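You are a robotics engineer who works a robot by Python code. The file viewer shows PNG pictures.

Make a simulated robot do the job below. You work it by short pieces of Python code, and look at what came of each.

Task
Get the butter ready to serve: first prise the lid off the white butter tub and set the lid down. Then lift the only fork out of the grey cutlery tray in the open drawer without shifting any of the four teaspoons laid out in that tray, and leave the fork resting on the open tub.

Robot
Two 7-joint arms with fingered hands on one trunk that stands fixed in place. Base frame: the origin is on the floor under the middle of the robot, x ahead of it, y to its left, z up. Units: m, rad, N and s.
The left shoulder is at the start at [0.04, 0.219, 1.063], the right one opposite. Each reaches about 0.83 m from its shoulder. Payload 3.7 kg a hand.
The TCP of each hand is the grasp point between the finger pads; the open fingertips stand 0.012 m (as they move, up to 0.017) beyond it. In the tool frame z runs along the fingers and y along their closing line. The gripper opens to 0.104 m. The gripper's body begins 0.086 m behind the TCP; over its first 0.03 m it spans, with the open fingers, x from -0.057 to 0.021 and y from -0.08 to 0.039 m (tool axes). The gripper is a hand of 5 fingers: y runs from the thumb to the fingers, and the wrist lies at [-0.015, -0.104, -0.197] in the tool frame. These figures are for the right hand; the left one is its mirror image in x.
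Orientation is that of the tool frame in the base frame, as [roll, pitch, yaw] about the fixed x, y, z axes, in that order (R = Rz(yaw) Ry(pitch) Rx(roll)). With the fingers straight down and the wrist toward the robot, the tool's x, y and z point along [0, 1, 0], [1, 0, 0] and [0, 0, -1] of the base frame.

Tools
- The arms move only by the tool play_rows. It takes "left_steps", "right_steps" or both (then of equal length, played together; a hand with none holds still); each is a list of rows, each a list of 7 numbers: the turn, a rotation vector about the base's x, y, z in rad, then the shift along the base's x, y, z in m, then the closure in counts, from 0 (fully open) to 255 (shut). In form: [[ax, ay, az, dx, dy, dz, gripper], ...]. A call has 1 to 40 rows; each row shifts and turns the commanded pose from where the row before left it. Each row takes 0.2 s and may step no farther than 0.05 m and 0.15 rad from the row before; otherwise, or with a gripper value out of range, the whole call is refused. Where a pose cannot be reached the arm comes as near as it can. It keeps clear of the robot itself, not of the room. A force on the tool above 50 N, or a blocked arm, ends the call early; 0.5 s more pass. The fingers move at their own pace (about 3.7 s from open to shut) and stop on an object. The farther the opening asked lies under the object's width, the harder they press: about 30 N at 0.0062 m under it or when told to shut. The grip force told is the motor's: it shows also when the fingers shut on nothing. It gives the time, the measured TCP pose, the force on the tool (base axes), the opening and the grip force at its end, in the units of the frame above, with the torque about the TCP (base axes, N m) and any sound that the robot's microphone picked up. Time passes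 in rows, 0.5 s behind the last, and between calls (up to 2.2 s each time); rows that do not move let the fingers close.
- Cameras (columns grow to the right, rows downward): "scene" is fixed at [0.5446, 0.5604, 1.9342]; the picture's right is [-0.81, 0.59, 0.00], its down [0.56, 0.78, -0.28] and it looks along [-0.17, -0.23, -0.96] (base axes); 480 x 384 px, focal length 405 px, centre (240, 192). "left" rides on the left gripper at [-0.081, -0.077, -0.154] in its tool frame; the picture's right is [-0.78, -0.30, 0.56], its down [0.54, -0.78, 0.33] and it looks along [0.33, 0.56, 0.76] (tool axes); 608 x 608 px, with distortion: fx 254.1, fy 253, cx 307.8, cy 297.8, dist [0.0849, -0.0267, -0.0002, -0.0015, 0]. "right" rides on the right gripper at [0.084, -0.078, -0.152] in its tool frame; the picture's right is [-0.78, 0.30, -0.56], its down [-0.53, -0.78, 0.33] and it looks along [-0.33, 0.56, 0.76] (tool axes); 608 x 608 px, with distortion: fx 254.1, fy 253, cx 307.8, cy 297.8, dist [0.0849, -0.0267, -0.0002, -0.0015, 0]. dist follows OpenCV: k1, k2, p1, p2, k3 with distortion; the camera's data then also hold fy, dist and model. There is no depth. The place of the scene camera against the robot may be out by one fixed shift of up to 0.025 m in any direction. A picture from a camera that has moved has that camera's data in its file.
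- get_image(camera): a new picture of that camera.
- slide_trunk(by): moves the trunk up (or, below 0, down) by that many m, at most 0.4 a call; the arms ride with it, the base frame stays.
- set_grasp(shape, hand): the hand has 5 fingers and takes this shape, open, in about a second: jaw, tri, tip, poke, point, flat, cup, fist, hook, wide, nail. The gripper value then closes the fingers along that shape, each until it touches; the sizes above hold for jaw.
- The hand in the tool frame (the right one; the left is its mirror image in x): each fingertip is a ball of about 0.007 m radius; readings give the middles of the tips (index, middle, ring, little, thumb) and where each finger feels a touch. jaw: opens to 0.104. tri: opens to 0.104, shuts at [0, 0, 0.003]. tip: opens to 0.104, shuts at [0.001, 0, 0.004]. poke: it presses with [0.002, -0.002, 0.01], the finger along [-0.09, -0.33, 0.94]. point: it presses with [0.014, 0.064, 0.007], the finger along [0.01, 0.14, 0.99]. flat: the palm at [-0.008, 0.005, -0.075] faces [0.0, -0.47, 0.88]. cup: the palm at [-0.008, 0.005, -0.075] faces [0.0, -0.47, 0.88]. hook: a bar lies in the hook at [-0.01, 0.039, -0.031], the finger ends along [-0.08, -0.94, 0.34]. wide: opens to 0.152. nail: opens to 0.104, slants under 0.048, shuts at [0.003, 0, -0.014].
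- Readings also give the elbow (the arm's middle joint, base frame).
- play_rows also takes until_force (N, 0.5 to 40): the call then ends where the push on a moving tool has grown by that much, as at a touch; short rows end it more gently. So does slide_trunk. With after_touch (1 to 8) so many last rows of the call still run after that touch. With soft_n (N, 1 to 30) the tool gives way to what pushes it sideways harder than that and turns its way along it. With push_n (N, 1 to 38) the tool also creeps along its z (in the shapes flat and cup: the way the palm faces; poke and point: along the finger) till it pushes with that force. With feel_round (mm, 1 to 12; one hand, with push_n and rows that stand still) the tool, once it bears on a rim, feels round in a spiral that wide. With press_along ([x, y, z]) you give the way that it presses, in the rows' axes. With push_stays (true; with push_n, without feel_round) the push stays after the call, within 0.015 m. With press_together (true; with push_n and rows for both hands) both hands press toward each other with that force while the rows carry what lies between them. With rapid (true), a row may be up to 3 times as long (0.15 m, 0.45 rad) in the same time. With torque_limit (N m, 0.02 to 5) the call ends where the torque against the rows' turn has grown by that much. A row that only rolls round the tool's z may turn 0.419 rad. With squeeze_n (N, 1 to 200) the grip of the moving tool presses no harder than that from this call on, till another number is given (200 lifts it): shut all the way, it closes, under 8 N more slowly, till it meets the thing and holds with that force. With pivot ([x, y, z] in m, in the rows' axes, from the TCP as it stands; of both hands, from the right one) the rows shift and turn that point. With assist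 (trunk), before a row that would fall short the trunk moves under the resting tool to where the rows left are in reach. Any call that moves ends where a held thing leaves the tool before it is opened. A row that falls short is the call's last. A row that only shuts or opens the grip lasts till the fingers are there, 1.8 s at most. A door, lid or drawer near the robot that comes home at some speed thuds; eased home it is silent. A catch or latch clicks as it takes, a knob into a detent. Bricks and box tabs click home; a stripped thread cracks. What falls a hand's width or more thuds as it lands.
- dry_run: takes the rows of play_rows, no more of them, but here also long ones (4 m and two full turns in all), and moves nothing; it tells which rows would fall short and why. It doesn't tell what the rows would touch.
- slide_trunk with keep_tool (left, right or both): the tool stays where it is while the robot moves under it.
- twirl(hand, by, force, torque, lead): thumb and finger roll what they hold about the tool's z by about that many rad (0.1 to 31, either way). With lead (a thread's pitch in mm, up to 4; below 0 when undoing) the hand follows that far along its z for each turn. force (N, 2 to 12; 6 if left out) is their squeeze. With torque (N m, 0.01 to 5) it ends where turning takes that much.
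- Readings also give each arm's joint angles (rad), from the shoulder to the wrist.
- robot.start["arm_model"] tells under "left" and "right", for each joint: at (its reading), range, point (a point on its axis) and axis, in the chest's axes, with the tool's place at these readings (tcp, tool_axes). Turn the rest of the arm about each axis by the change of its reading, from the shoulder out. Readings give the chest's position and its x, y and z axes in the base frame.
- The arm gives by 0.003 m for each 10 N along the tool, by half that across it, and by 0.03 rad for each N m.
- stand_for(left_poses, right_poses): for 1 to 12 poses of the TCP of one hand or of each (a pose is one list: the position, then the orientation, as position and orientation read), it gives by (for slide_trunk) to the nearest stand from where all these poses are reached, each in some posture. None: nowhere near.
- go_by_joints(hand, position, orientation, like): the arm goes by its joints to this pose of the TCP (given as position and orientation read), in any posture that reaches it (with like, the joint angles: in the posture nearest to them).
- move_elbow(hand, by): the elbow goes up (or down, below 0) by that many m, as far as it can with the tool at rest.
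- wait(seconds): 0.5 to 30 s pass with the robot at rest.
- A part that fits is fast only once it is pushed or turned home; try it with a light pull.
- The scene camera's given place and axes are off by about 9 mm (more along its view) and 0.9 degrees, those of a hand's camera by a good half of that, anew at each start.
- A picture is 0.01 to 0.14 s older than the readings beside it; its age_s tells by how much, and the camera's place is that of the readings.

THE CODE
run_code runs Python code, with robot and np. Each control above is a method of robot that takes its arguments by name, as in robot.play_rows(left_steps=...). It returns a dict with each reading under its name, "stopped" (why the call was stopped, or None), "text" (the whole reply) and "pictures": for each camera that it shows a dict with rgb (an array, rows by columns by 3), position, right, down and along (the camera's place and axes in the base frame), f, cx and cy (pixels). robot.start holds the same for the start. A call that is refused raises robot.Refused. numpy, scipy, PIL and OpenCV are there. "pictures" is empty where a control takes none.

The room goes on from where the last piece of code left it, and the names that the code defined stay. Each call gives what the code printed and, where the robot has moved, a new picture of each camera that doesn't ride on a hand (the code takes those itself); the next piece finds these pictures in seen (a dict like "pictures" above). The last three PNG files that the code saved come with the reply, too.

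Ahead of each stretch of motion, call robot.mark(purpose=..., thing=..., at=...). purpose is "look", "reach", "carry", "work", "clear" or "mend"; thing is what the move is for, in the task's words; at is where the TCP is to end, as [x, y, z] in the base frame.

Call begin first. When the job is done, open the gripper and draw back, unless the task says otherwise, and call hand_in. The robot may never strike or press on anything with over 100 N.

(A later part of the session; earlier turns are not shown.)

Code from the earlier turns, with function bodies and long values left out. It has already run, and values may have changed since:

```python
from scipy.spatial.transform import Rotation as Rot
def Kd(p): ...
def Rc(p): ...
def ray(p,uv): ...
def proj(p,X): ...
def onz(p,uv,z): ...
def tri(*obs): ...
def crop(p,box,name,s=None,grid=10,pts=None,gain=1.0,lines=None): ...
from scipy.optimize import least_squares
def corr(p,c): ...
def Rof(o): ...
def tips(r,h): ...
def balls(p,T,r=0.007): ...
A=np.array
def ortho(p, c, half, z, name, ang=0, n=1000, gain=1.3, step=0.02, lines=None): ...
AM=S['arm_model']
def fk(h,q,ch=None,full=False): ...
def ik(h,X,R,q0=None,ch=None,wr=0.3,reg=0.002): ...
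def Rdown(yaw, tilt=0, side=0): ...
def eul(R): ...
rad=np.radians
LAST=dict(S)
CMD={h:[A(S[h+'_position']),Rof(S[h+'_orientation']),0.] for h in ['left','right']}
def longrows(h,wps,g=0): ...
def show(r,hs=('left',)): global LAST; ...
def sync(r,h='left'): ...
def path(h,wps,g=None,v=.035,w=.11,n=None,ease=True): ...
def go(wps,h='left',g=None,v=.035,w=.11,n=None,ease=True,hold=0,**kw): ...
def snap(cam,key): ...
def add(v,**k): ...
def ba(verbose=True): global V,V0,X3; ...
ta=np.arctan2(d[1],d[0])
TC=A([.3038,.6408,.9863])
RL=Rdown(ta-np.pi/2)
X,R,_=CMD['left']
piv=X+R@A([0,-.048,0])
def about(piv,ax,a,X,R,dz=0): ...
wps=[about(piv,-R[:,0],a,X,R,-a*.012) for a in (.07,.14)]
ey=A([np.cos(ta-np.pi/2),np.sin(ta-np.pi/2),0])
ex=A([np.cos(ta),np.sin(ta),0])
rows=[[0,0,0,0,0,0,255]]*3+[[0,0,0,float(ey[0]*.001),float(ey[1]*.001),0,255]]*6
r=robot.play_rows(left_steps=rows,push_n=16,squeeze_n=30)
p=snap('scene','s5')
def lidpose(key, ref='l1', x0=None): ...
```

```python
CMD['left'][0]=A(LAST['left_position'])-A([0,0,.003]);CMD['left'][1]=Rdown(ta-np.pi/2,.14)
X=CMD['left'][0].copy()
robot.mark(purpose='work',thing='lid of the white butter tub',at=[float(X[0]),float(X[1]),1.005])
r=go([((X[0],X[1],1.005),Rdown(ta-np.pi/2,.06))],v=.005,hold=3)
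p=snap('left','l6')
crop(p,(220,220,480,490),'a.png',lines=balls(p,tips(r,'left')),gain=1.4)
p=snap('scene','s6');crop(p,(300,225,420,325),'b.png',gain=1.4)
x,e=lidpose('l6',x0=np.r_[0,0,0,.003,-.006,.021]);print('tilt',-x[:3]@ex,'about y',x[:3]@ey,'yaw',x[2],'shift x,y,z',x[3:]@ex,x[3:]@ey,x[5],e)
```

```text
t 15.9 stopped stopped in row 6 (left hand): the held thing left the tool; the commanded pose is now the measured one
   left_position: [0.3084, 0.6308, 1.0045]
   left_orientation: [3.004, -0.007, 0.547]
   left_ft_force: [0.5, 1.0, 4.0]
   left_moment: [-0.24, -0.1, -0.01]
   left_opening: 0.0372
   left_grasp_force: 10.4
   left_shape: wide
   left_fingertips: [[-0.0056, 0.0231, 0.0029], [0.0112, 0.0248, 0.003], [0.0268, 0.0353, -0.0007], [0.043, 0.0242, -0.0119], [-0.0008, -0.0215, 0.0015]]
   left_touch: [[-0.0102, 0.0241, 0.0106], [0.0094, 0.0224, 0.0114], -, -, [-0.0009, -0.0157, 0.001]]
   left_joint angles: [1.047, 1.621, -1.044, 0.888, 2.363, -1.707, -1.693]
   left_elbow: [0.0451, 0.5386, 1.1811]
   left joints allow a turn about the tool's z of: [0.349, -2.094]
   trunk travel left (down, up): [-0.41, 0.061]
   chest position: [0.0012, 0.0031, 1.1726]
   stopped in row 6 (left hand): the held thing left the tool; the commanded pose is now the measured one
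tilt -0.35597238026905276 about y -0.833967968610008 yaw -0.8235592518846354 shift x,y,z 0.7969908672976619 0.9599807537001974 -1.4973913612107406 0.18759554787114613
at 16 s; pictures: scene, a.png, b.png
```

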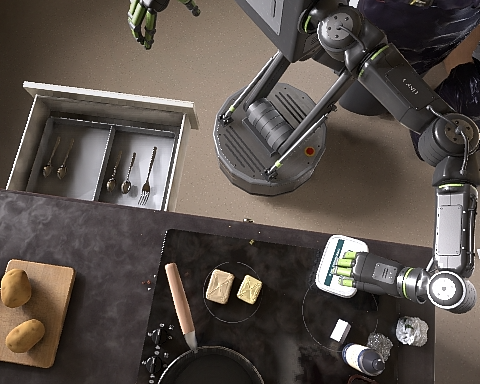

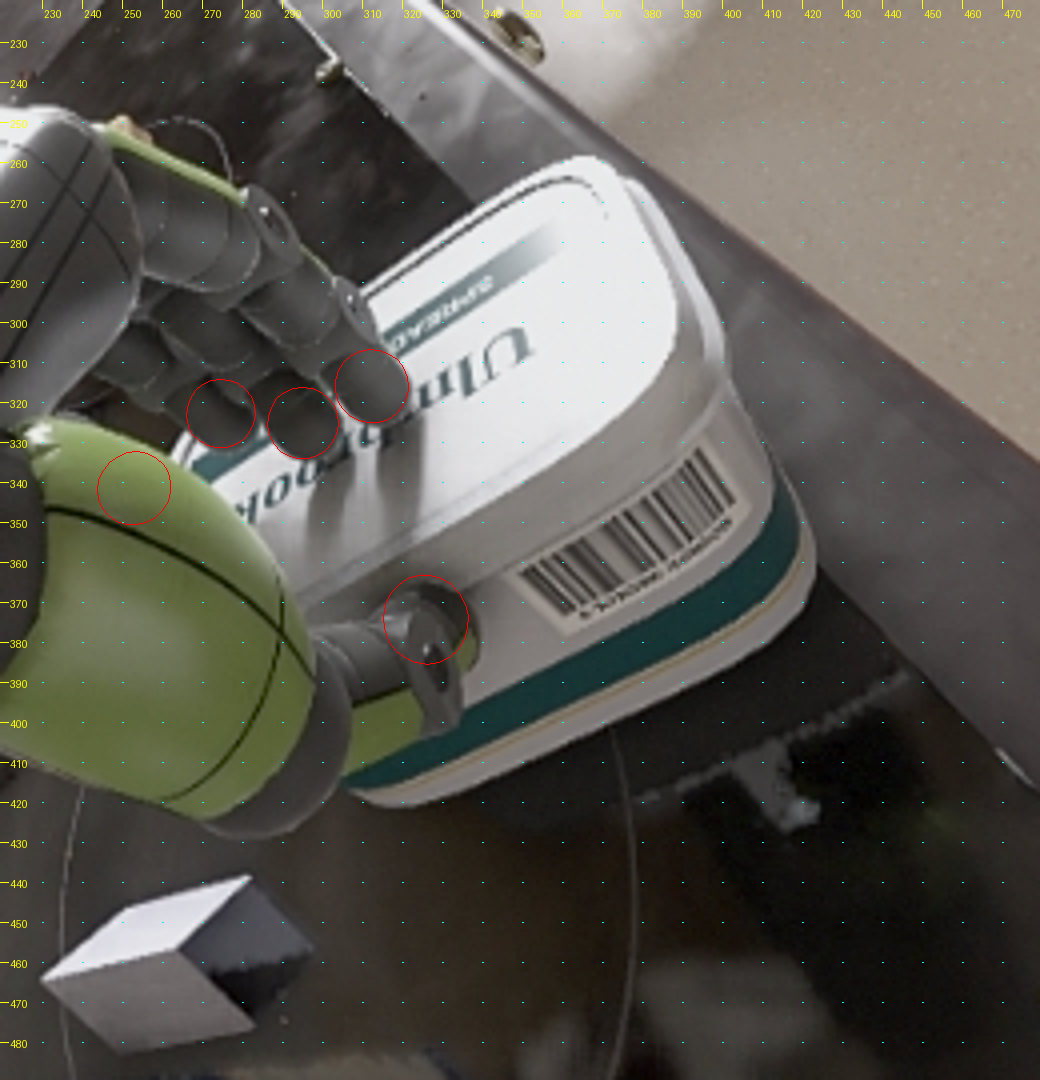

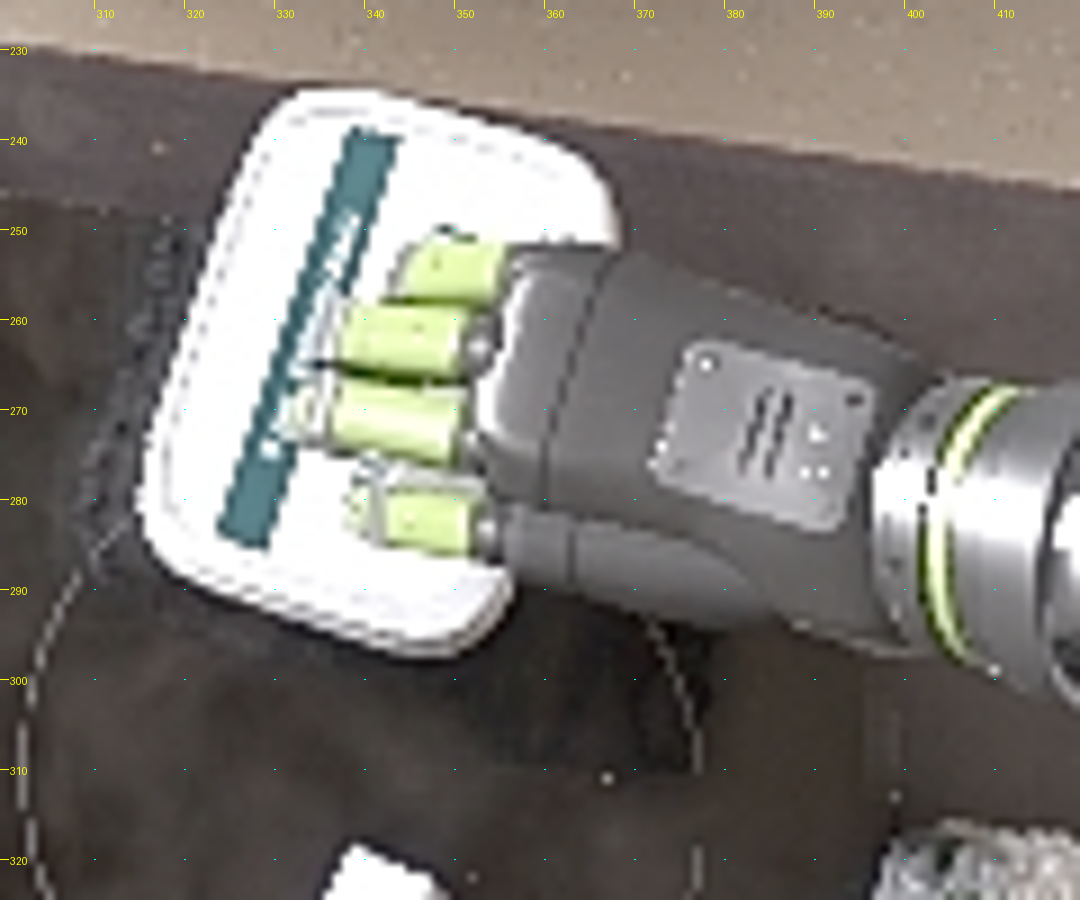

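```python
def outline(a,b,n=4.5,m=60):
    t=np.linspace(0,2*np.pi,m)
    return np.c_[a*np.sign(np.cos(t))*abs(np.cos(t))**(2/n),b*np.sign(np.sin(t))*abs(np.sin(t))**(2/n)]
ez=A([0,0,1.])
def tubl(x):
    C=A([TC[0],TC[1],X3['st1'][2]]);L=[]
    for a,b,z in [(.0645,.0462,.002),(.0665,.0482,-.0085),(.057,.0402,-.062)]:
        o=outline(a,b,5.5);Y=o[:,:1]*ex+o[:,1:]*ey+z*ez
        L.append(Rot.from_rotvec(x[:3]).apply(Y)+C+x[3:])
    return L
C=A([TC[0],TC[1],X3['st1'][2]])
Uc=onz(V['l1'],(387,366),C[2]);Kc=onz(V['l1'],(321,397),C[2])
def f(x):
    T=lambda Y:Rot.from_rotvec(x[:3]).apply(A(Y)-C)+C+x[3:]
    r1=proj(V['s6'],T([X3['st1'],X3['st2'],X3['st3'],X3['st4']]))-A([(338.5,238.3),(344.3,240.2),(329,286),(323.3,283.8)])
    r2=proj(V['l6'],T([Uc,Kc]))-A([(347,307),(281,347)])
    return np.r_[r1.ravel(),r2.ravel()]
s=least_squares(f,np.r_[.35*ex,.02,-.03,.01]);x6=s.x;print(s.fun)
def px(x,e=0): print('tilt',round(-x[:3]@ex,3),'about y',round(x[:3]@ey,3),'yaw',round(x[2],3),'shift x,y,z',A([x[3:]@ex,x[3:]@ey,x[5]]),e)
px(x6)
print(tubl(x6)[2][:,2].min())
crop(V['l6'],(240,240,440,440),'a.png',lines=[proj(V['l6'],L) for L in tubl(x6)],gain=.8)
crop(V['l6'],(290,250,430,410),'b.png',gain=.7)
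T=tips(LAST,'left');print(np.c_[(T-TC)@ex,(T-TC)@ey,T[:,2]])
r=robot.get_image(camera='left');print(r['text'])
crop(r['pictures']['left'],(240,240,440,440),'c.png',gain=.8)
```

```text
[ 0.0415  0.3255  0.1541 -0.2051 -0.1048  0.0529 -0.3072 -0.0522  0.1573
 -0.1967 -0.1265  0.2213]
tilt -0.47 about y 0.005 yaw -0.005 shift x,y,z [0.0001 0.04   0.0078] 0
0.9186817683824627
[[-0.0068  0.0342  1.0048]
 [ 0.01    0.0359  1.005 ]
 [ 0.0256  0.0457  1.0102]
 [ 0.0417  0.0331  1.0199]
 [-0.0021 -0.0102  1.0001]]
taken
at 16 s; pictures: a.png, b.png, c.png
```

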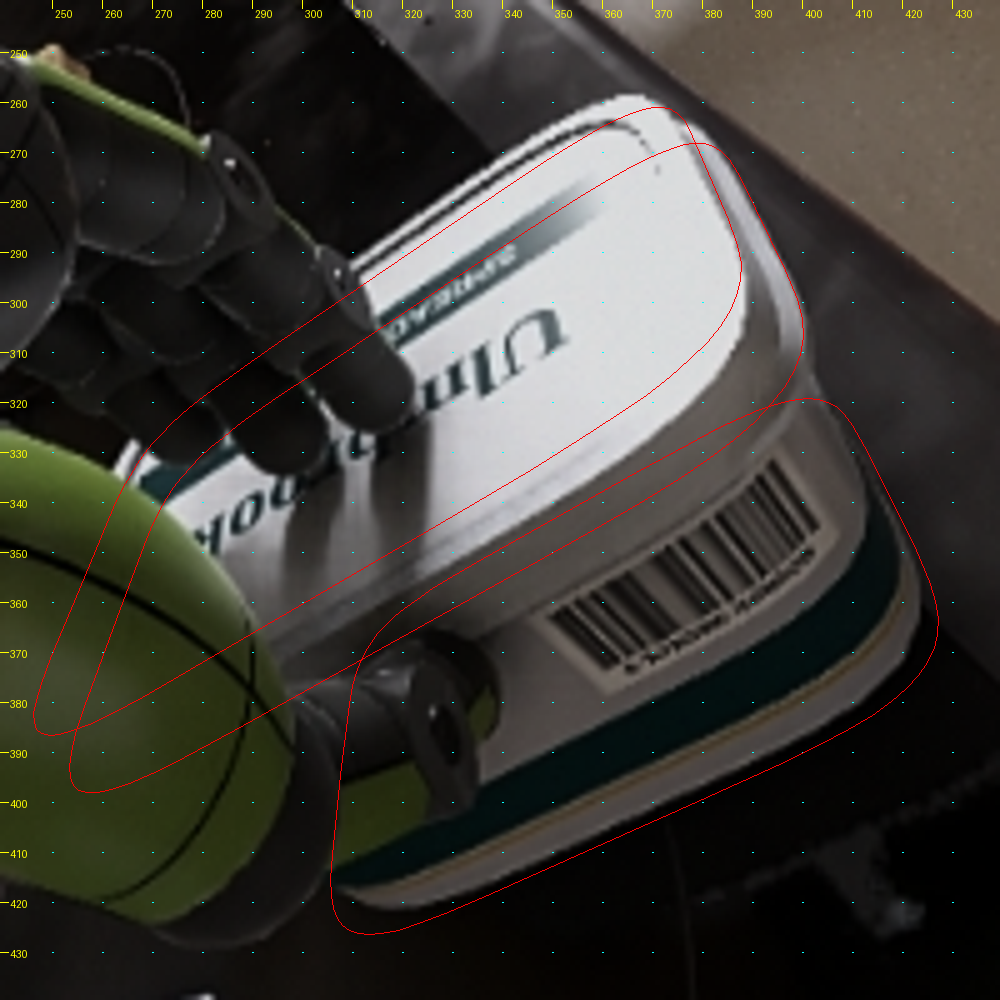

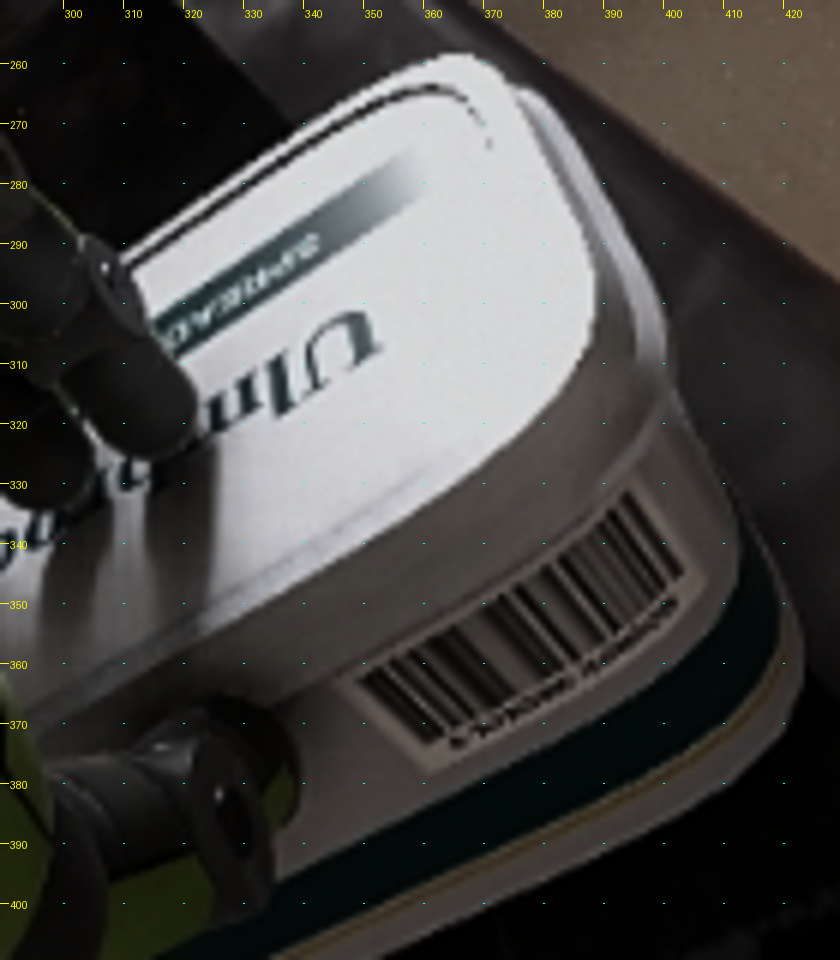

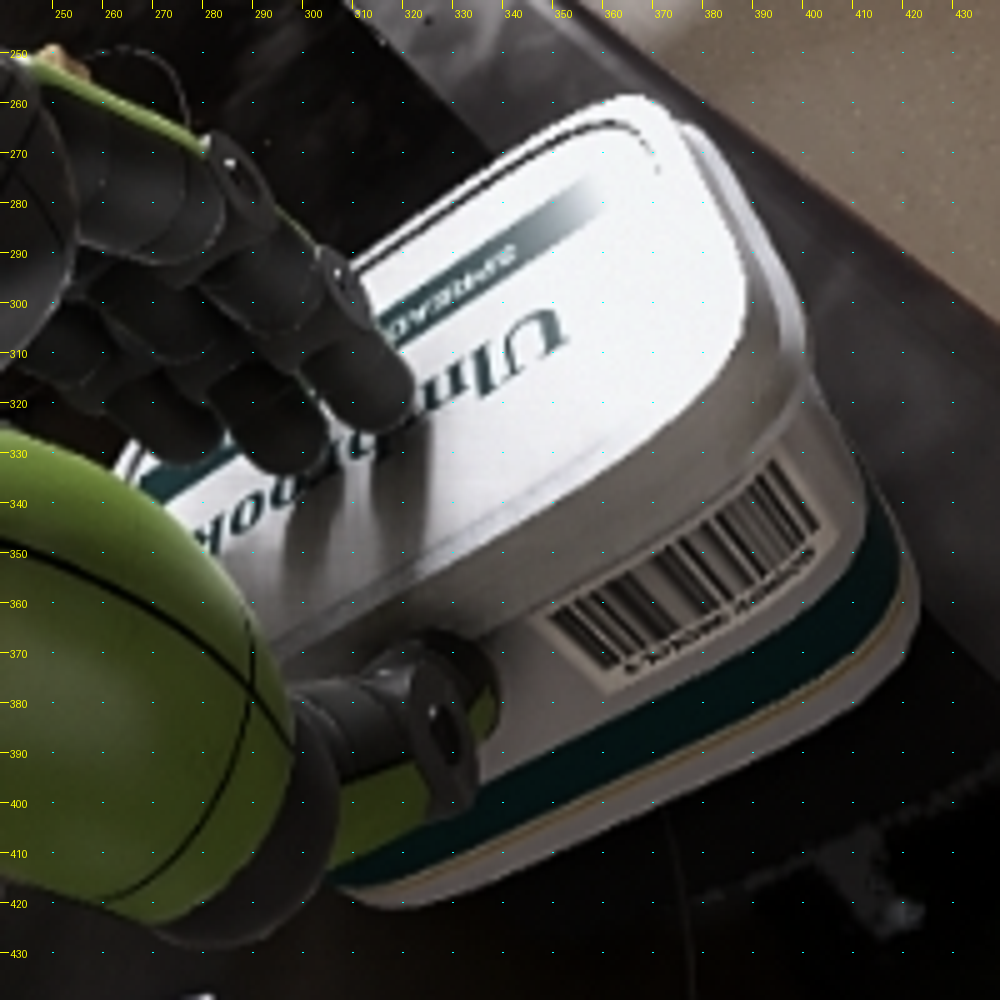

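```python
def pd(P,L):
    P=A(P,float);a=L[:-1];b=L[1:];d=b-a
    t=np.clip(((P[:,None]-a)*d).sum(2)/((d*d).sum(1)+1e-12),0,1)
    q=a+t[...,None]*d;D=np.linalg.norm(P[:,None]-q,axis=2);i=D.argmin(1);k=np.arange(len(P))
    e=P-q[k,i];return D[k,i]*np.sign(d[i,0]*e[:,1]-d[i,1]*e[:,0])
E={('l6',0):[(300,368),(325,354),(350,341),(375,325),(385,313),(388.5,298),(384,281),(376,264),(365,258.3),(350,263),(330,277),(312,291)],
('l6',1):[(338,366),(355,356),(375,343),(392,329),(399.5,315),(400,300),(393,283),(383,267)],
('l6',2):[(322,421),(350,411),(380,397),(405,383),(420,370),(423,360)],
('l1',0):[(300,343.5),(330,324),(360,307),(380,300),(398,307.5),(415,334),(430,358),(438.5,381),(430,399),(400,416),(370,429.5),(286,362)],
('l1',1):[(410,314),(430,344),(446.3,383),(440,398),(420,413),(390,427.5),(360,439)],
('l0',0):[(237,417),(225,438),(223.2,448),(233,475),(250,507),(290,457),(290,470),(275,502)],
('l0',1):[(272,514.5),(280,503),(289,486)],
('l0',2):[(312.3,456),(308,468),(298,489),(310,447)]}
def tubl(x,sh):
    L=[]
    for a,b,z,n in [(sh[0],sh[1],sh[2],sh[9]),(sh[3],sh[4],sh[5],sh[9]),(sh[6],sh[7],sh[8],sh[9])]:
        o=outline(a,b,n,200);Y=(o[:,:1]+sh[10])*ex+(o[:,1:]+sh[11])*ey+z*ez
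        L.append(Rot.from_rotvec(x[:3]).apply(Y)+C+x[3:])
    return L
sh0=A([.0645,.0462,.002,.0665,.0482,-.0085,.057,.0402,-.062,5.5,0,0])
def g(v):
    x=v[:6];sh=v[6:];L6=tubl(x,sh);L0=tubl(np.zeros(6),sh)
    return np.concatenate([f(x)*.7]+[pd(P,proj(V[k],(L6 if k=='l6' else L0)[i])) for (k,i),P in E.items()]+[[(sh[8]+.062)/.001]])
s=least_squares(g,np.r_[.36*ex,x6[3:],sh0],x_scale=[.01]*3+[.001]*12+[.5,.001,.001]);x6=s.x[:6];SH=s.x[6:]
px(x6,s.fun.std());print(SH)
L=tubl(x6,SH)
for l in L:
    y=(l-TC)@ey;print([(round(y[i],4),round(l[i,2],4)) for i in (y.argmin(),y.argmax())])
crop(V['l6'],(240,240,440,440),'a.png',lines=[proj(V['l6'],l) for l in L],gain=.9)
```

```text
tilt -0.344 about y 0.001 yaw -0.013 shift x,y,z [0.0008 0.0404 0.0083] 0.600473399672956
[ 0.0657  0.0469  0.0014  0.0688  0.0495 -0.0082  0.0574  0.0424 -0.0618
  4.5608  0.0008 -0.    ]
[(np.float64(-0.0035), np.float64(1.01)), (np.float64(0.0853), np.float64(0.9783))]
[(np.float64(-0.0092), np.float64(1.0018)), (np.float64(0.0845), np.float64(0.9683))]
[(np.float64(-0.0206), np.float64(0.9489)), (np.float64(0.0597), np.float64(0.9203))]
at 16 s; pictures: a.png
```

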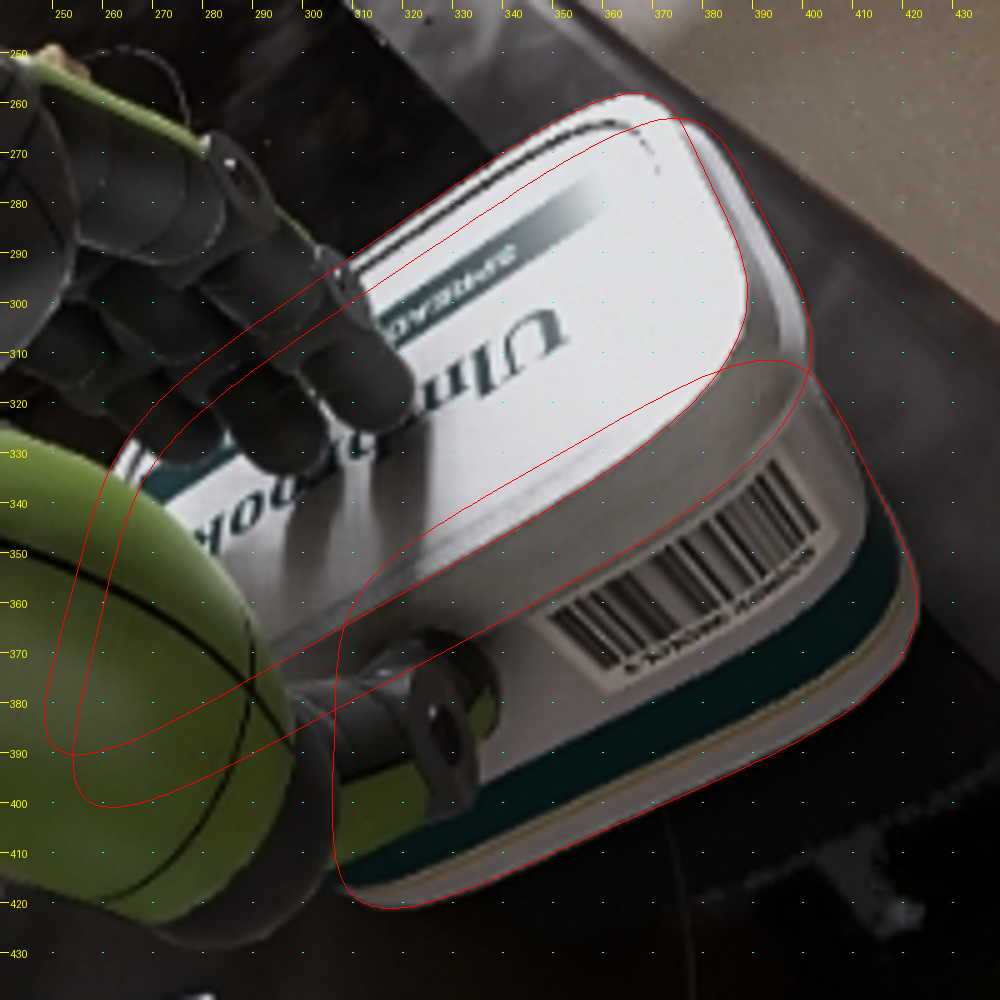

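```python
sync(LAST)
X=CMD['left'][0].copy();print((X-TC)@ex,(X-TC)@ey)
cnt=lambda w:255*(1-w/.152)
T1=TC+.0135*ey+.001*ex;T1[2]=.997
rows,end,_=path('left',[(T1,Rdown(ta-np.pi/2,.10))],n=11,ease=False)
for i,rw in enumerate(rows): rw[6]=float(cnt(.037+(i+1)/11*.080))
robot.mark(purpose='mend',thing='white butter tub',at=list(map(float,T1)))
r=robot.play_rows(left_steps=rows);end[2]=rows[-1][6];CMD['left']=end;show(r)
p=snap('left','l7')
x,e=lidpose('l7',x0=np.r_[0,0,0,.0175*ey]);px(x,e);x7=x
crop(p,(220,220,480,490),'a.png',lines=balls(p,tips(r,'left'))+[proj(p,l) for l in tubl(x,SH)],gain=1.2)
p=snap('scene','s7');crop(p,(300,225,420,325),'b.png',gain=1.4)
T=tips(LAST,'left');print(np.c_[(T-TC)@ex,(T-TC)@ey,T[:,2]])
```

```text
-0.0012344776695098114 0.01093782724692074
t 19.1 stopped None
   left_position: [0.3118, 0.6305, 0.9932]
   left_orientation: [3.051, -0.001, 0.543]
   left_ft_force: [0.2, -0.2, -0.4]
   left_moment: [-0.02, 0.02, 0.03]
   left_opening: 0.114
   left_grasp_force: 0.0
   left_shape: wide
   left_fingertips: [[-0.0057, 0.0614, 0.0026], [0.01, 0.0645, 0.0003], [0.0274, 0.0662, -0.0037], [0.0426, 0.0598, -0.0213], [-0.0005, -0.0658, -0.0015]]
   left_joint angles: [1.037, 1.62, -1.045, 0.925, 2.325, -1.672, -1.676]
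   left_elbow: [0.0451, 0.5386, 1.1811]
   left joints allow a turn about the tool's z of: [0.349, -1.92]
   trunk travel left (down, up): [-0.41, 0.062]
   chest position: [0.0016, 0.0032, 1.1727]
tilt -0.091 about y -0.208 yaw -0.16 shift x,y,z [ 0.0025  0.0252 -0.0153] 0.5488681310133271
[[-0.0042  0.0743  0.9962]
 [ 0.0115  0.0772  0.9987]
 [ 0.0289  0.0786  1.0029]
 [ 0.0441  0.0706  1.0199]
 [ 0.0011 -0.0527  0.9887]]
at 19 s; pictures: scene, a.png, b.png
```

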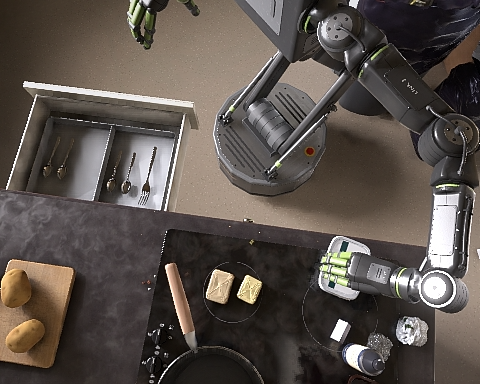

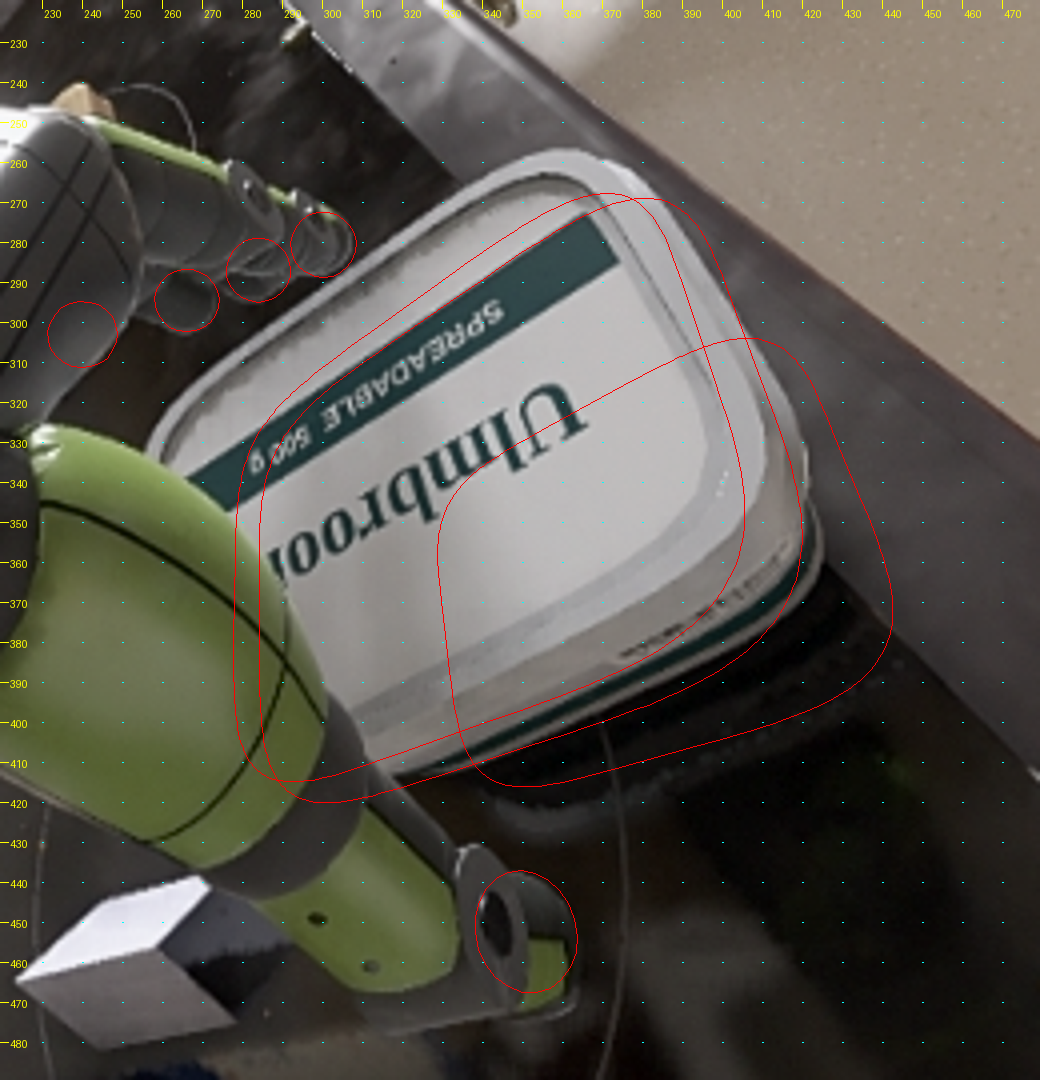

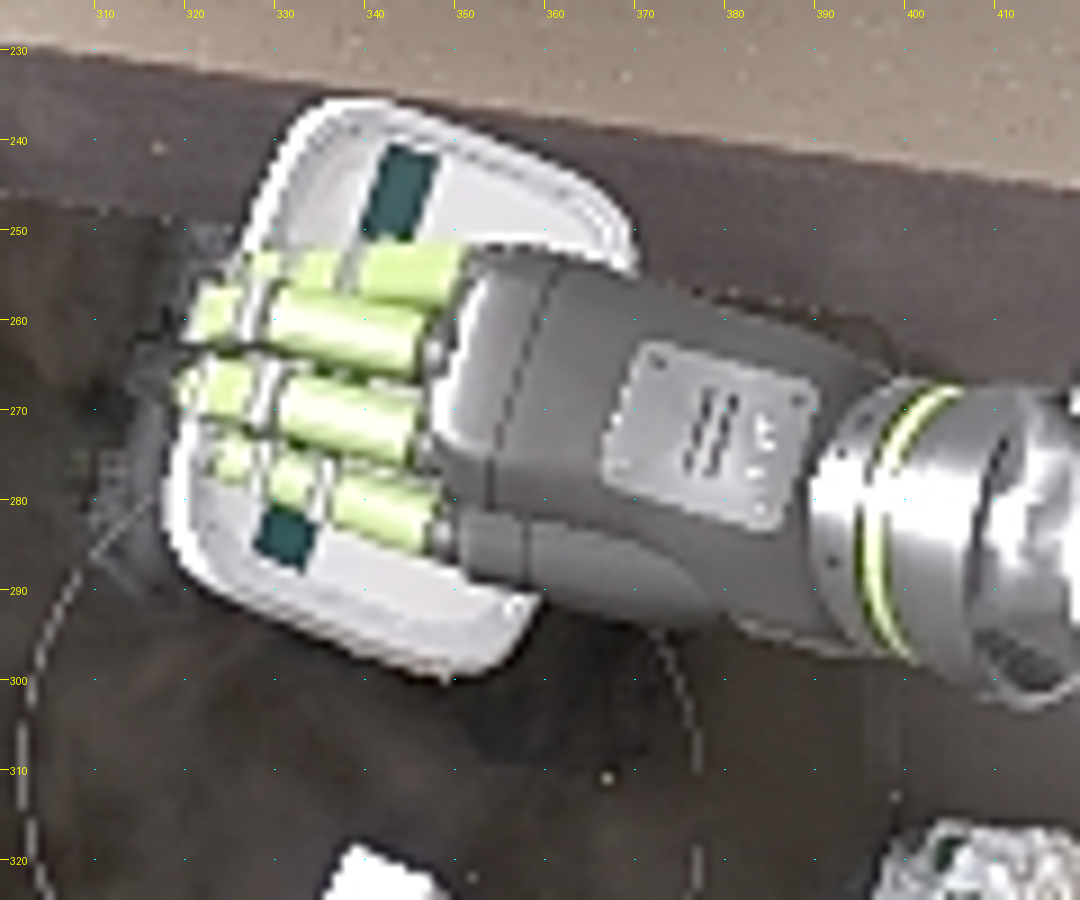

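```python
x,e=lidpose('l7',x0=np.r_[0,0,-.02,.028*ey]);px(x,e);x7=x
p=V['l7'];crop(p,(220,220,480,490),'a.png',lines=[proj(p,l) for l in tubl(x,SH)],gain=1.2)
def Rside(az,pitch=0):
    # right hand: fingers along az (pitch>0: downward), thumb on the left, camera up
    z=A([np.cos(az)*np.cos(pitch),np.sin(az)*np.cos(pitch),-np.sin(pitch)]);y=A([np.sin(az),-np.cos(az),0]);return np.c_[np.cross(y,z),y,z]
ch=A(LAST['chest position'])
lo,hi=A(AM['right']['range']).T
for dz in [0,-.1]:
  for M in [(.475,.395),(.5,.37),(.52,.345),(.55,.31),(.42,.33)]:
    out=[]
    for az in [65,75,85,95,105]:
        R=Rside(rad(az));X=A([M[0],M[1],.995])-.035*R[:,2]
        best=min((ik('right',X,R,q0,ch+A([0,0,dz]))[1] for q0 in [A(LAST['right_joint angles']),A([1.3,-.3,-1.5,.9,1.5,0,0]),A([1.3,-.3,-1.5,.9,0,0,1.5])]))
        out.append(round(best,3))
    print(dz,M,out)
```

```text
tilt 0.005 about y 0.001 yaw 0.006 shift x,y,z [ 0.0016  0.0278 -0.0003] 0.11951474184121423
0 (0.475, 0.395) [np.float64(0.013), np.float64(0.0), np.float64(0.0), np.float64(0.0), np.float64(0.0)]
0 (0.5, 0.37) [np.float64(0.0), np.float64(0.0), np.float64(0.0), np.float64(0.0), np.float64(0.0)]
0 (0.52, 0.345) [np.float64(0.0), np.float64(0.0), np.float64(0.0), np.float64(0.0), np.float64(0.0)]
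0 (0.55, 0.31) [np.float64(0.0), np.float64(0.0), np.float64(0.0), np.float64(0.0), np.float64(0.0)]
0 (0.42, 0.33) [np.float64(0.0), np.float64(0.0), np.float64(0.0), np.float64(0.0), np.float64(0.0)]
-0.1 (0.475, 0.395) [np.float64(0.013), np.float64(0.0), np.float64(0.0), np.float64(0.0), np.float64(0.0)]
-0.1 (0.5, 0.37) [np.float64(0.0), np.float64(0.0), np.float64(0.0), np.float64(0.0), np.float64(0.0)]
-0.1 (0.52, 0.345) [np.float64(0.0), np.float64(0.0), np.float64(0.0), np.float64(0.0), np.float64(0.0)]
-0.1 (0.55, 0.31) [np.float64(0.0), np.float64(0.0), np.float64(0.0), np.float64(0.0), np.float64(0.0)]
-0.1 (0.42, 0.33) [np.float64(0.0), np.float64(0.0), np.float64(0.0), np.float64(0.0), np.float64(0.0)]
at 19 s; pictures: a.png
```

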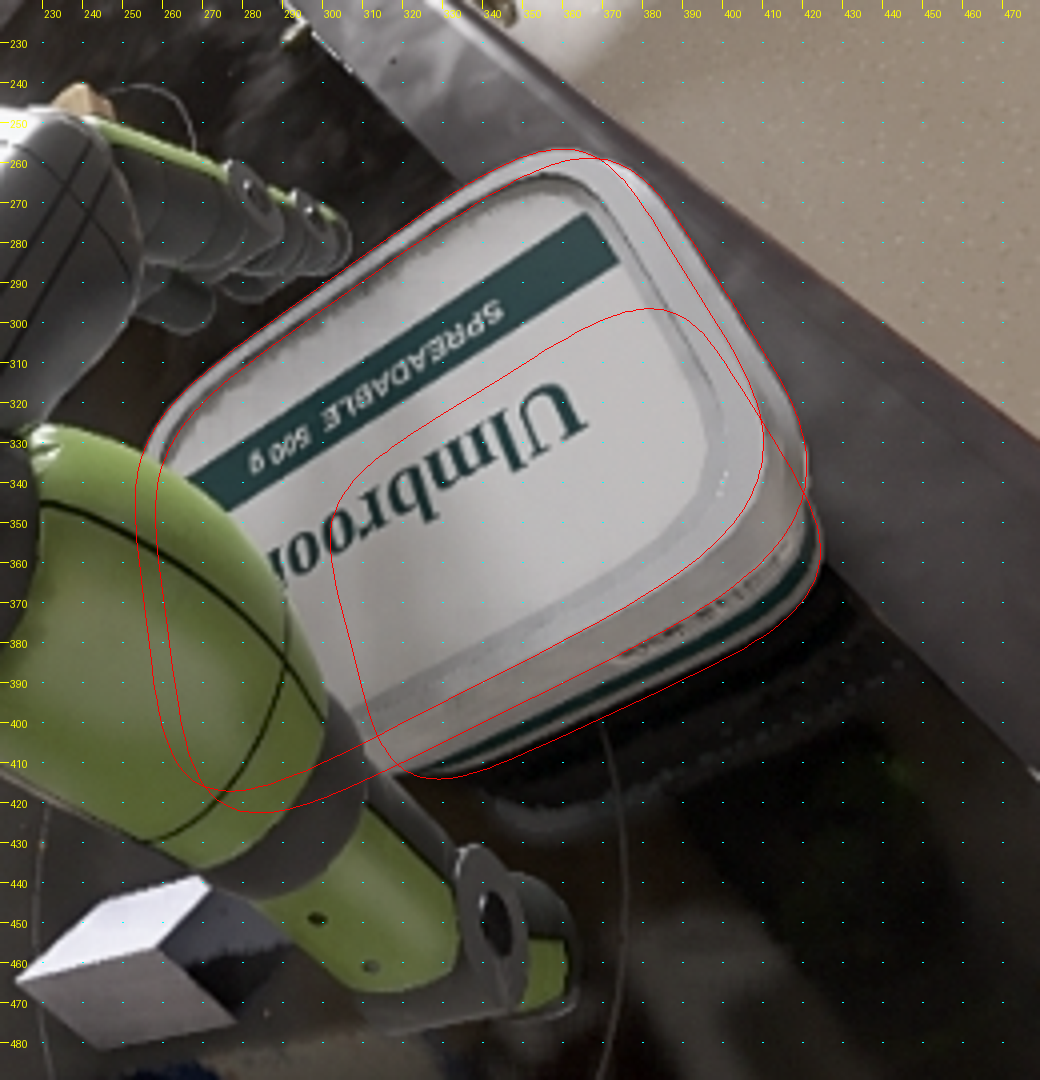

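```python
sync(LAST)
G=TC+.028*ey;G[2]=.977
W1=TC+.026*ey;W1[2]=.992
robot.mark(purpose='mend',thing='lid of the white butter tub',at=list(map(float,G)))
rows,end,_=path('left',[(W1,Rdown(ta-np.pi/2,.05)),(G,RL)],g=cnt(.119),v=.007,w=.03)
r=robot.play_rows(left_steps=rows);CMD['left']=end;show(r)
if not r['stopped'] and 'left_touch' not in r:
    r=robot.play_rows(left_steps=[[0,0,0,0,0,0,255]]*2,squeeze_n=16);CMD['left'][2]=255;show(r)
p=snap('left','l8')
x,e=lidpose('l8',x0=x7);px(x,e);x8=x
crop(p,(220,220,480,490),'a.png',lines=[proj(p,l) for l in tubl(x,SH)[:2]],gain=1.4)
T=tips(LAST,'left');print(np.c_[(T-TC)@ex,(T-TC)@ey,T[:,2]])
```

```text
t 20.9 stopped None
   left_position: [0.3168, 0.6154, 0.9769]
   left_orientation: [-3.133, 0.001, 0.541]
   left_ft_force: [-0.2, 0.3, -0.3]
   left_moment: [-0.01, -0.01, -0.02]
   left_opening: 0.114
   left_grasp_force: 0.0
   left_shape: wide
   left_fingertips: [[-0.0064, 0.0629, 0.0006], [0.0113, 0.0659, 0.0002], [0.0272, 0.0675, -0.0036], [0.0431, 0.064, -0.024], [0.0001, -0.0663, -0.0013]]
   left_joint angles: [1.009, 1.651, -1.066, 1.086, 2.271, -1.553, -1.599]
   left_elbow: [0.0364, 0.5381, 1.1847]
   left joints allow a turn about the tool's z of: [0.524, -1.396]
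   trunk travel left (down, up): [-0.41, 0.062]
   chest position: [0.0016, 0.003, 1.1727]
t 23.2 stopped None
   left_position: [0.3159, 0.6168, 0.9786]
   left_orientation: [-3.132, 0.002, 0.542]
   left_ft_force: [-0.1, 1.7, 3.3]
   left_mean force: [0.11, -0.02, 1.61]
   left_moment: [0.07, 0.1, -0.03]
   left_opening: 0.0956
   left_grasp_force: 15.8
   left_shape: wide
   left_fingertips: [[-0.0059, 0.0515, 0.0052], [0.0107, 0.0486, 0.0031], [0.0278, 0.0494, 0.0006], [0.0438, 0.0527, -0.0169], [-0.0001, -0.0599, 0.0019]]
   left_touch: [[-0.0054, 0.0432, -0.0059], [0.0109, 0.0434, 0.0019], [0.0283, 0.0441, 0.0015], -, [-0.0003, -0.052, -0.0042]]
   left_joint angles: [1.011, 1.651, -1.063, 1.084, 2.265, -1.559, -1.597]
   left_elbow: [0.0364, 0.5381, 1.1847]
   left joints allow a turn about the tool's z of: [0.524, -1.396]
   trunk travel left (down, up): [-0.41, 0.062]
   chest position: [0.0015, 0.0028, 1.1727]
tilt 0.076 about y -0.161 yaw -0.08 shift x,y,z [ 0.0017  0.0271 -0.011 ] 0.34881034763790614
[[-0.008   0.0782  0.9729]
 [ 0.0086  0.0754  0.975 ]
 [ 0.0257  0.0762  0.9775]
 [ 0.0417  0.0797  0.9949]
 [-0.0021 -0.0331  0.9773]]
at 23 s; pictures: scene, a.png
```

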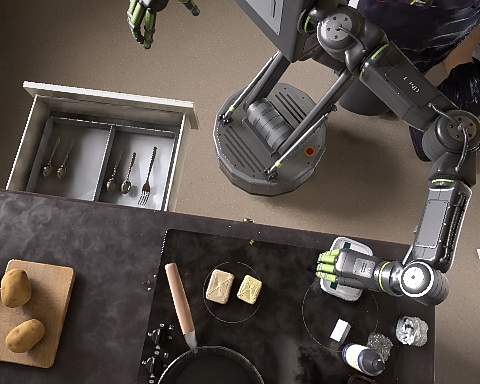

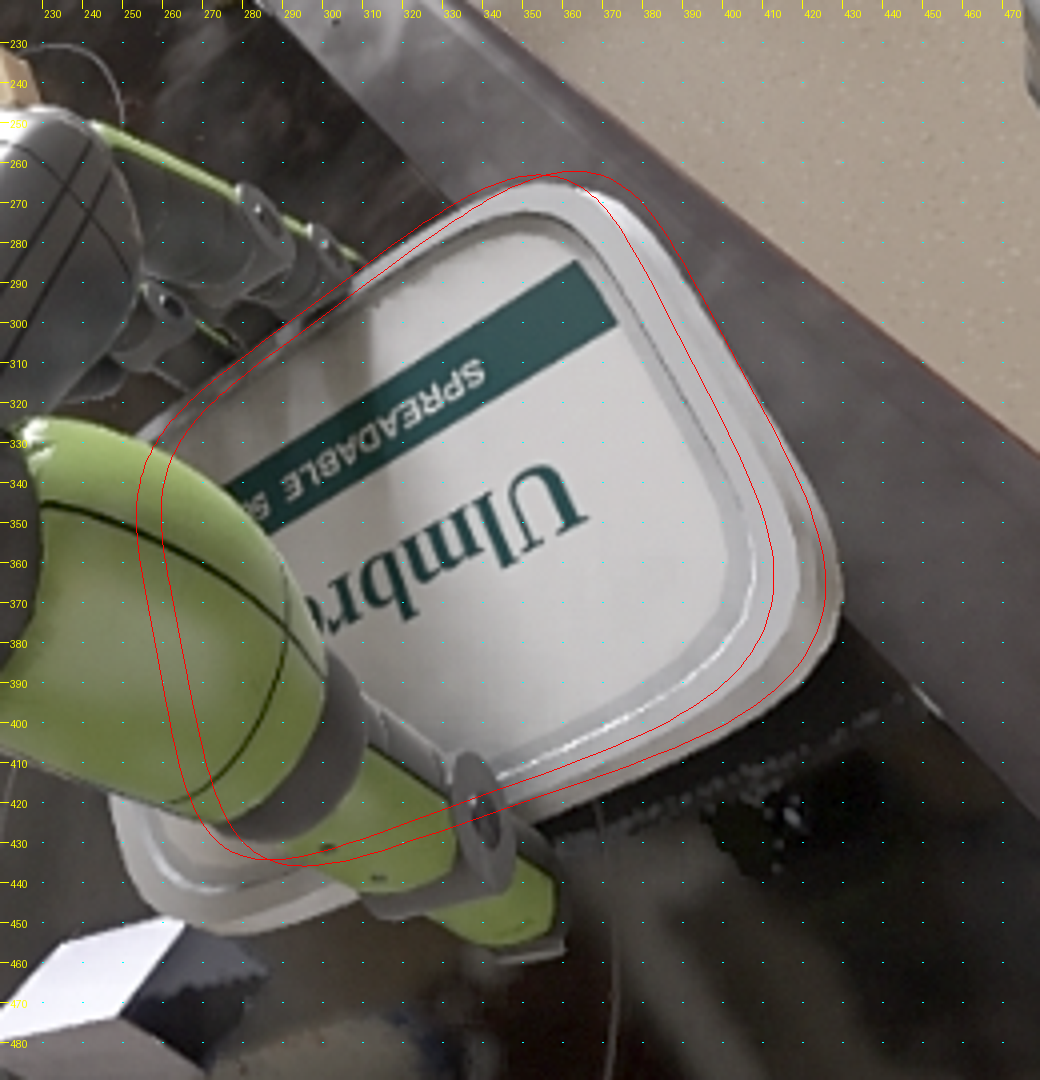

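```python
X=CMD['left'][0].copy()
robot.mark(purpose='work',thing='lid of the white butter tub',at=list(map(float,X+.014*ez)))
r=go([(X+.014*ez,RL)],v=.004,hold=3)
p=snap('left','l9')
crop(p,(220,220,480,490),'a.png',gain=1.4)
p=snap('scene','s9');crop(p,(300,225,420,325),'b.png',gain=1.4)
```

```text
t 25.1 stopped None
   left_position: [0.3184, 0.6171, 0.992]
   left_orientation: [-3.133, 0.0, 0.543]
   left_ft_force: [0.9, -0.4, -2.7]
   left_mean force: [-0.23, -0.18, -3.41]
   left_moment: [-0.02, 0.01, 0.0]
   left_opening: 0.0984
   left_grasp_force: 16.1
   left_shape: wide
   left_fingertips: [[-0.0059, 0.0515, 0.0052], [0.0107, 0.0486, 0.0031], [0.0277, 0.0488, -0.0004], [0.0425, 0.0572, -0.0188], [0.0003, -0.0589, 0.002]]
   left_touch: [[-0.0057, 0.0445, -0.0049], [0.0108, 0.0442, 0.0016], [0.0265, 0.0439, 0.0003], -, [-0.0006, -0.0517, -0.0041]]
   left_joint angles: [1.028, 1.649, -1.028, 1.079, 2.243, -1.595, -1.571]
   left_elbow: [0.0357, 0.5378, 1.1836]
   left joints allow a turn about the tool's z of: [0.524, -1.396]
   trunk travel left (down, up): [-0.41, 0.062]
   chest position: [0.0015, 0.0049, 1.172]
at 25 s; pictures: scene, a.png, b.png
```

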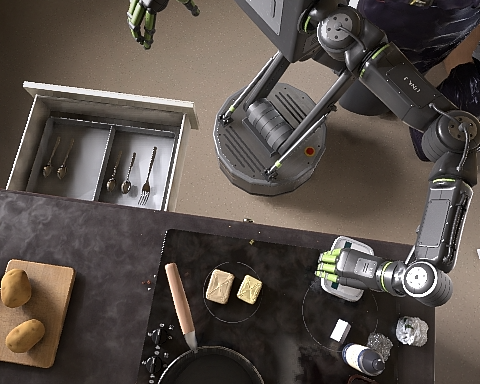

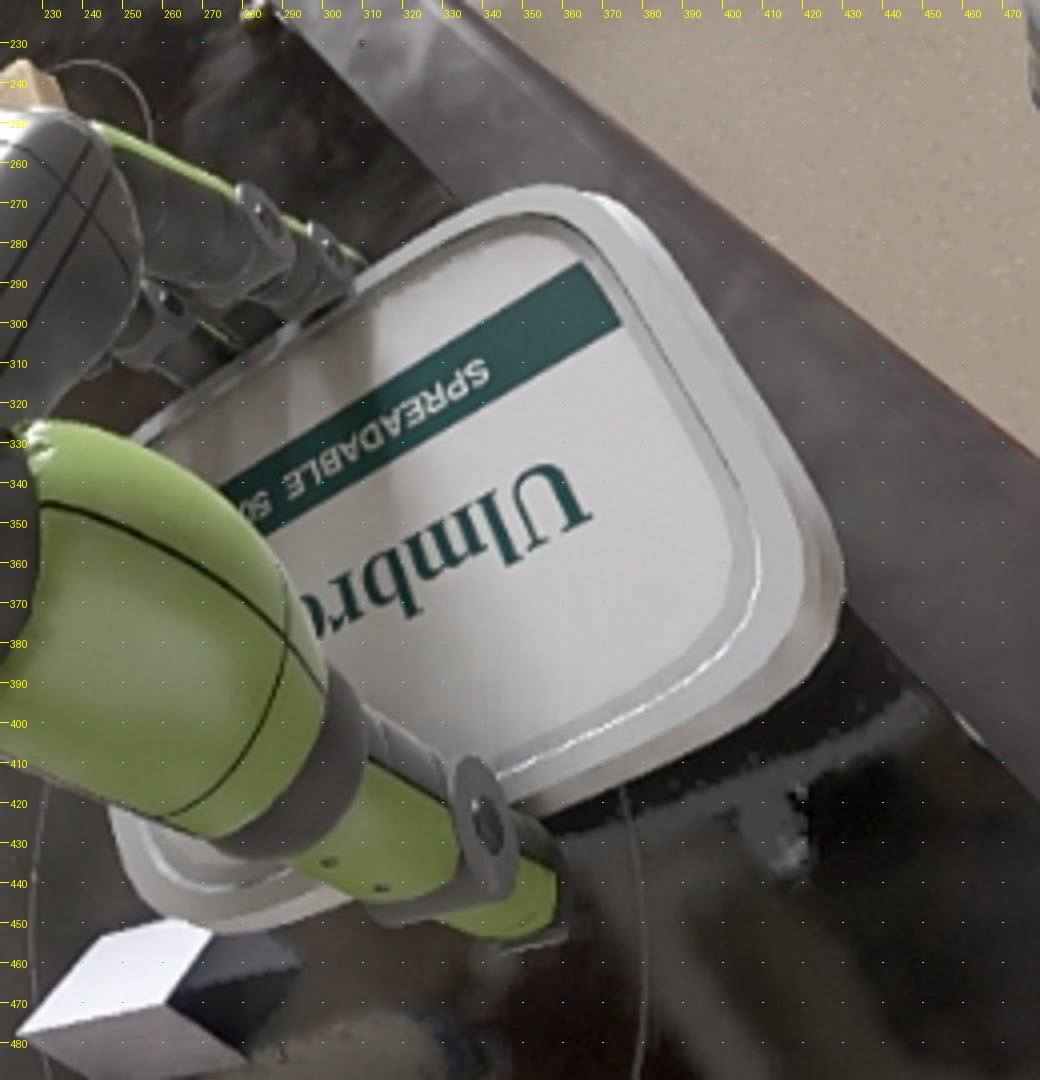

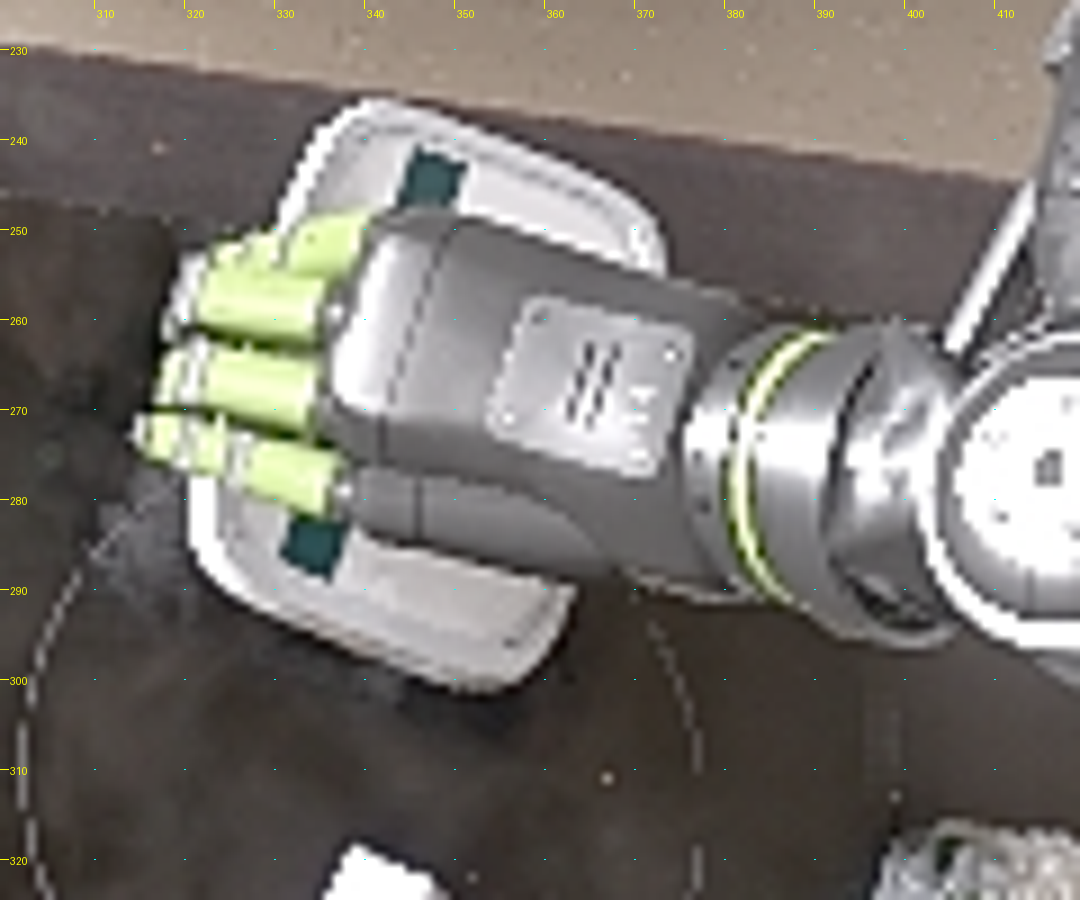

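```python
print(tri((V['s0'],(246,274.5)),(V['l0'],(309,304))),tri((V['s0'],(261,282)),(V['l0'],(298,320))))
print(tri((V['s0'],(214.5,269.5)),(V['l0'],(323,268))),tri((V['l0'],(306.7,195)),(V['r0'],(84,15))))
sync(LAST,'right')
AZ=rad(85);RM=Rdown(AZ-np.pi/2);RS=Rside(AZ)
M=A([.483,.388,1.022])
PRE=A([M[0]-.004,M[1],1.002])-.10*RS[:,2]
n=18
X=CMD['left'][0]
Lr,Le,_=path('left',[((X[0]+.02,X[1]-.025,1.016),Rdown(rad(-53))),(M,RM)],n=n)
Rr,Re,_=path('right',[(PRE-.07*RS[:,2]+A([-.01,0,.045]),Rside(AZ,.25)),(PRE,RS)],n=n)
print(np.abs(A(Rr)).max(0))
more=[[0,0,0]+list(map(float,.068*RS[:,2]))+[0]]
print(robot.dry_run(left_steps=Lr+[[0,0,0,0,0,0,255]],right_steps=Rr+more)['text'])
wps=[(M,RM),(M+.04*ez,RM),((.41,.565,1.0),Rdown(rad(-50))),((.41,.565,.93),Rdown(rad(-50))),((.41,.565,1.0),Rdown(rad(-50))),(M+.04*ez,RM),(M,RM),((.304,.641,1.0),RL),((.304,.641,.975),RL),((.304,.641,1.03),RL),((.48,.3,1.04),Rdown(rad(-50))),((.54,.055,.93),Rdown(rad(-45))),((.54,.055,.77),Rdown(rad(-45)))]
print(robot.dry_run(left_steps=longrows('left',wps,255))['text'])
```

```text
(array([0.5082, 0.4933, 0.9376]), [0.0009192745956914906, 0.000919274595691335]) (array([0.4909, 0.528 , 0.9375]), [0.00018307251104222568, 0.0001830725110426])
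(array([0.5616, 0.4383, 0.9365]), [0.0010180930031135269, 0.0010180930031134549]) (array([0.634 , 0.3809, 1.0347]), [0.0004164919395128098, 0.00041649193951290417])
[0.1022 0.0081 0.0106 0.0078 0.0264 0.0168 0.    ]
right hand would fall short: row 13, 14, 15, 16, 17, 18, 19 (row 13: joint 5 at its end (1 is at the shoulder); short by 0.006 m and 0.017 rad; another posture of the arm reaches the last pose; with assist the robot looks for a place from which the rows are in reach)
left fingertips at the last pose, as now bent (base frame): [[0.533, 0.376, 1.017], [0.531, 0.394, 1.018], [0.533, 0.41, 1.022], [0.543, 0.425, 1.041], [0.423, 0.392, 1.02]]
right fingertips at the last pose, as now bent (base frame): [[0.533, 0.352, 1.008], [0.534, 0.353, 0.991], [0.534, 0.349, 0.974], [0.53, 0.33, 0.959], [0.417, 0.361, 1.002]]
every row is in reach
left fingertips at the last pose, as now bent (base frame): [[0.571, 0.013, 0.765], [0.581, 0.028, 0.766], [0.593, 0.039, 0.77], [0.61, 0.044, 0.789], [0.497, 0.096, 0.768]]
at 25 s; pictures: scene
```

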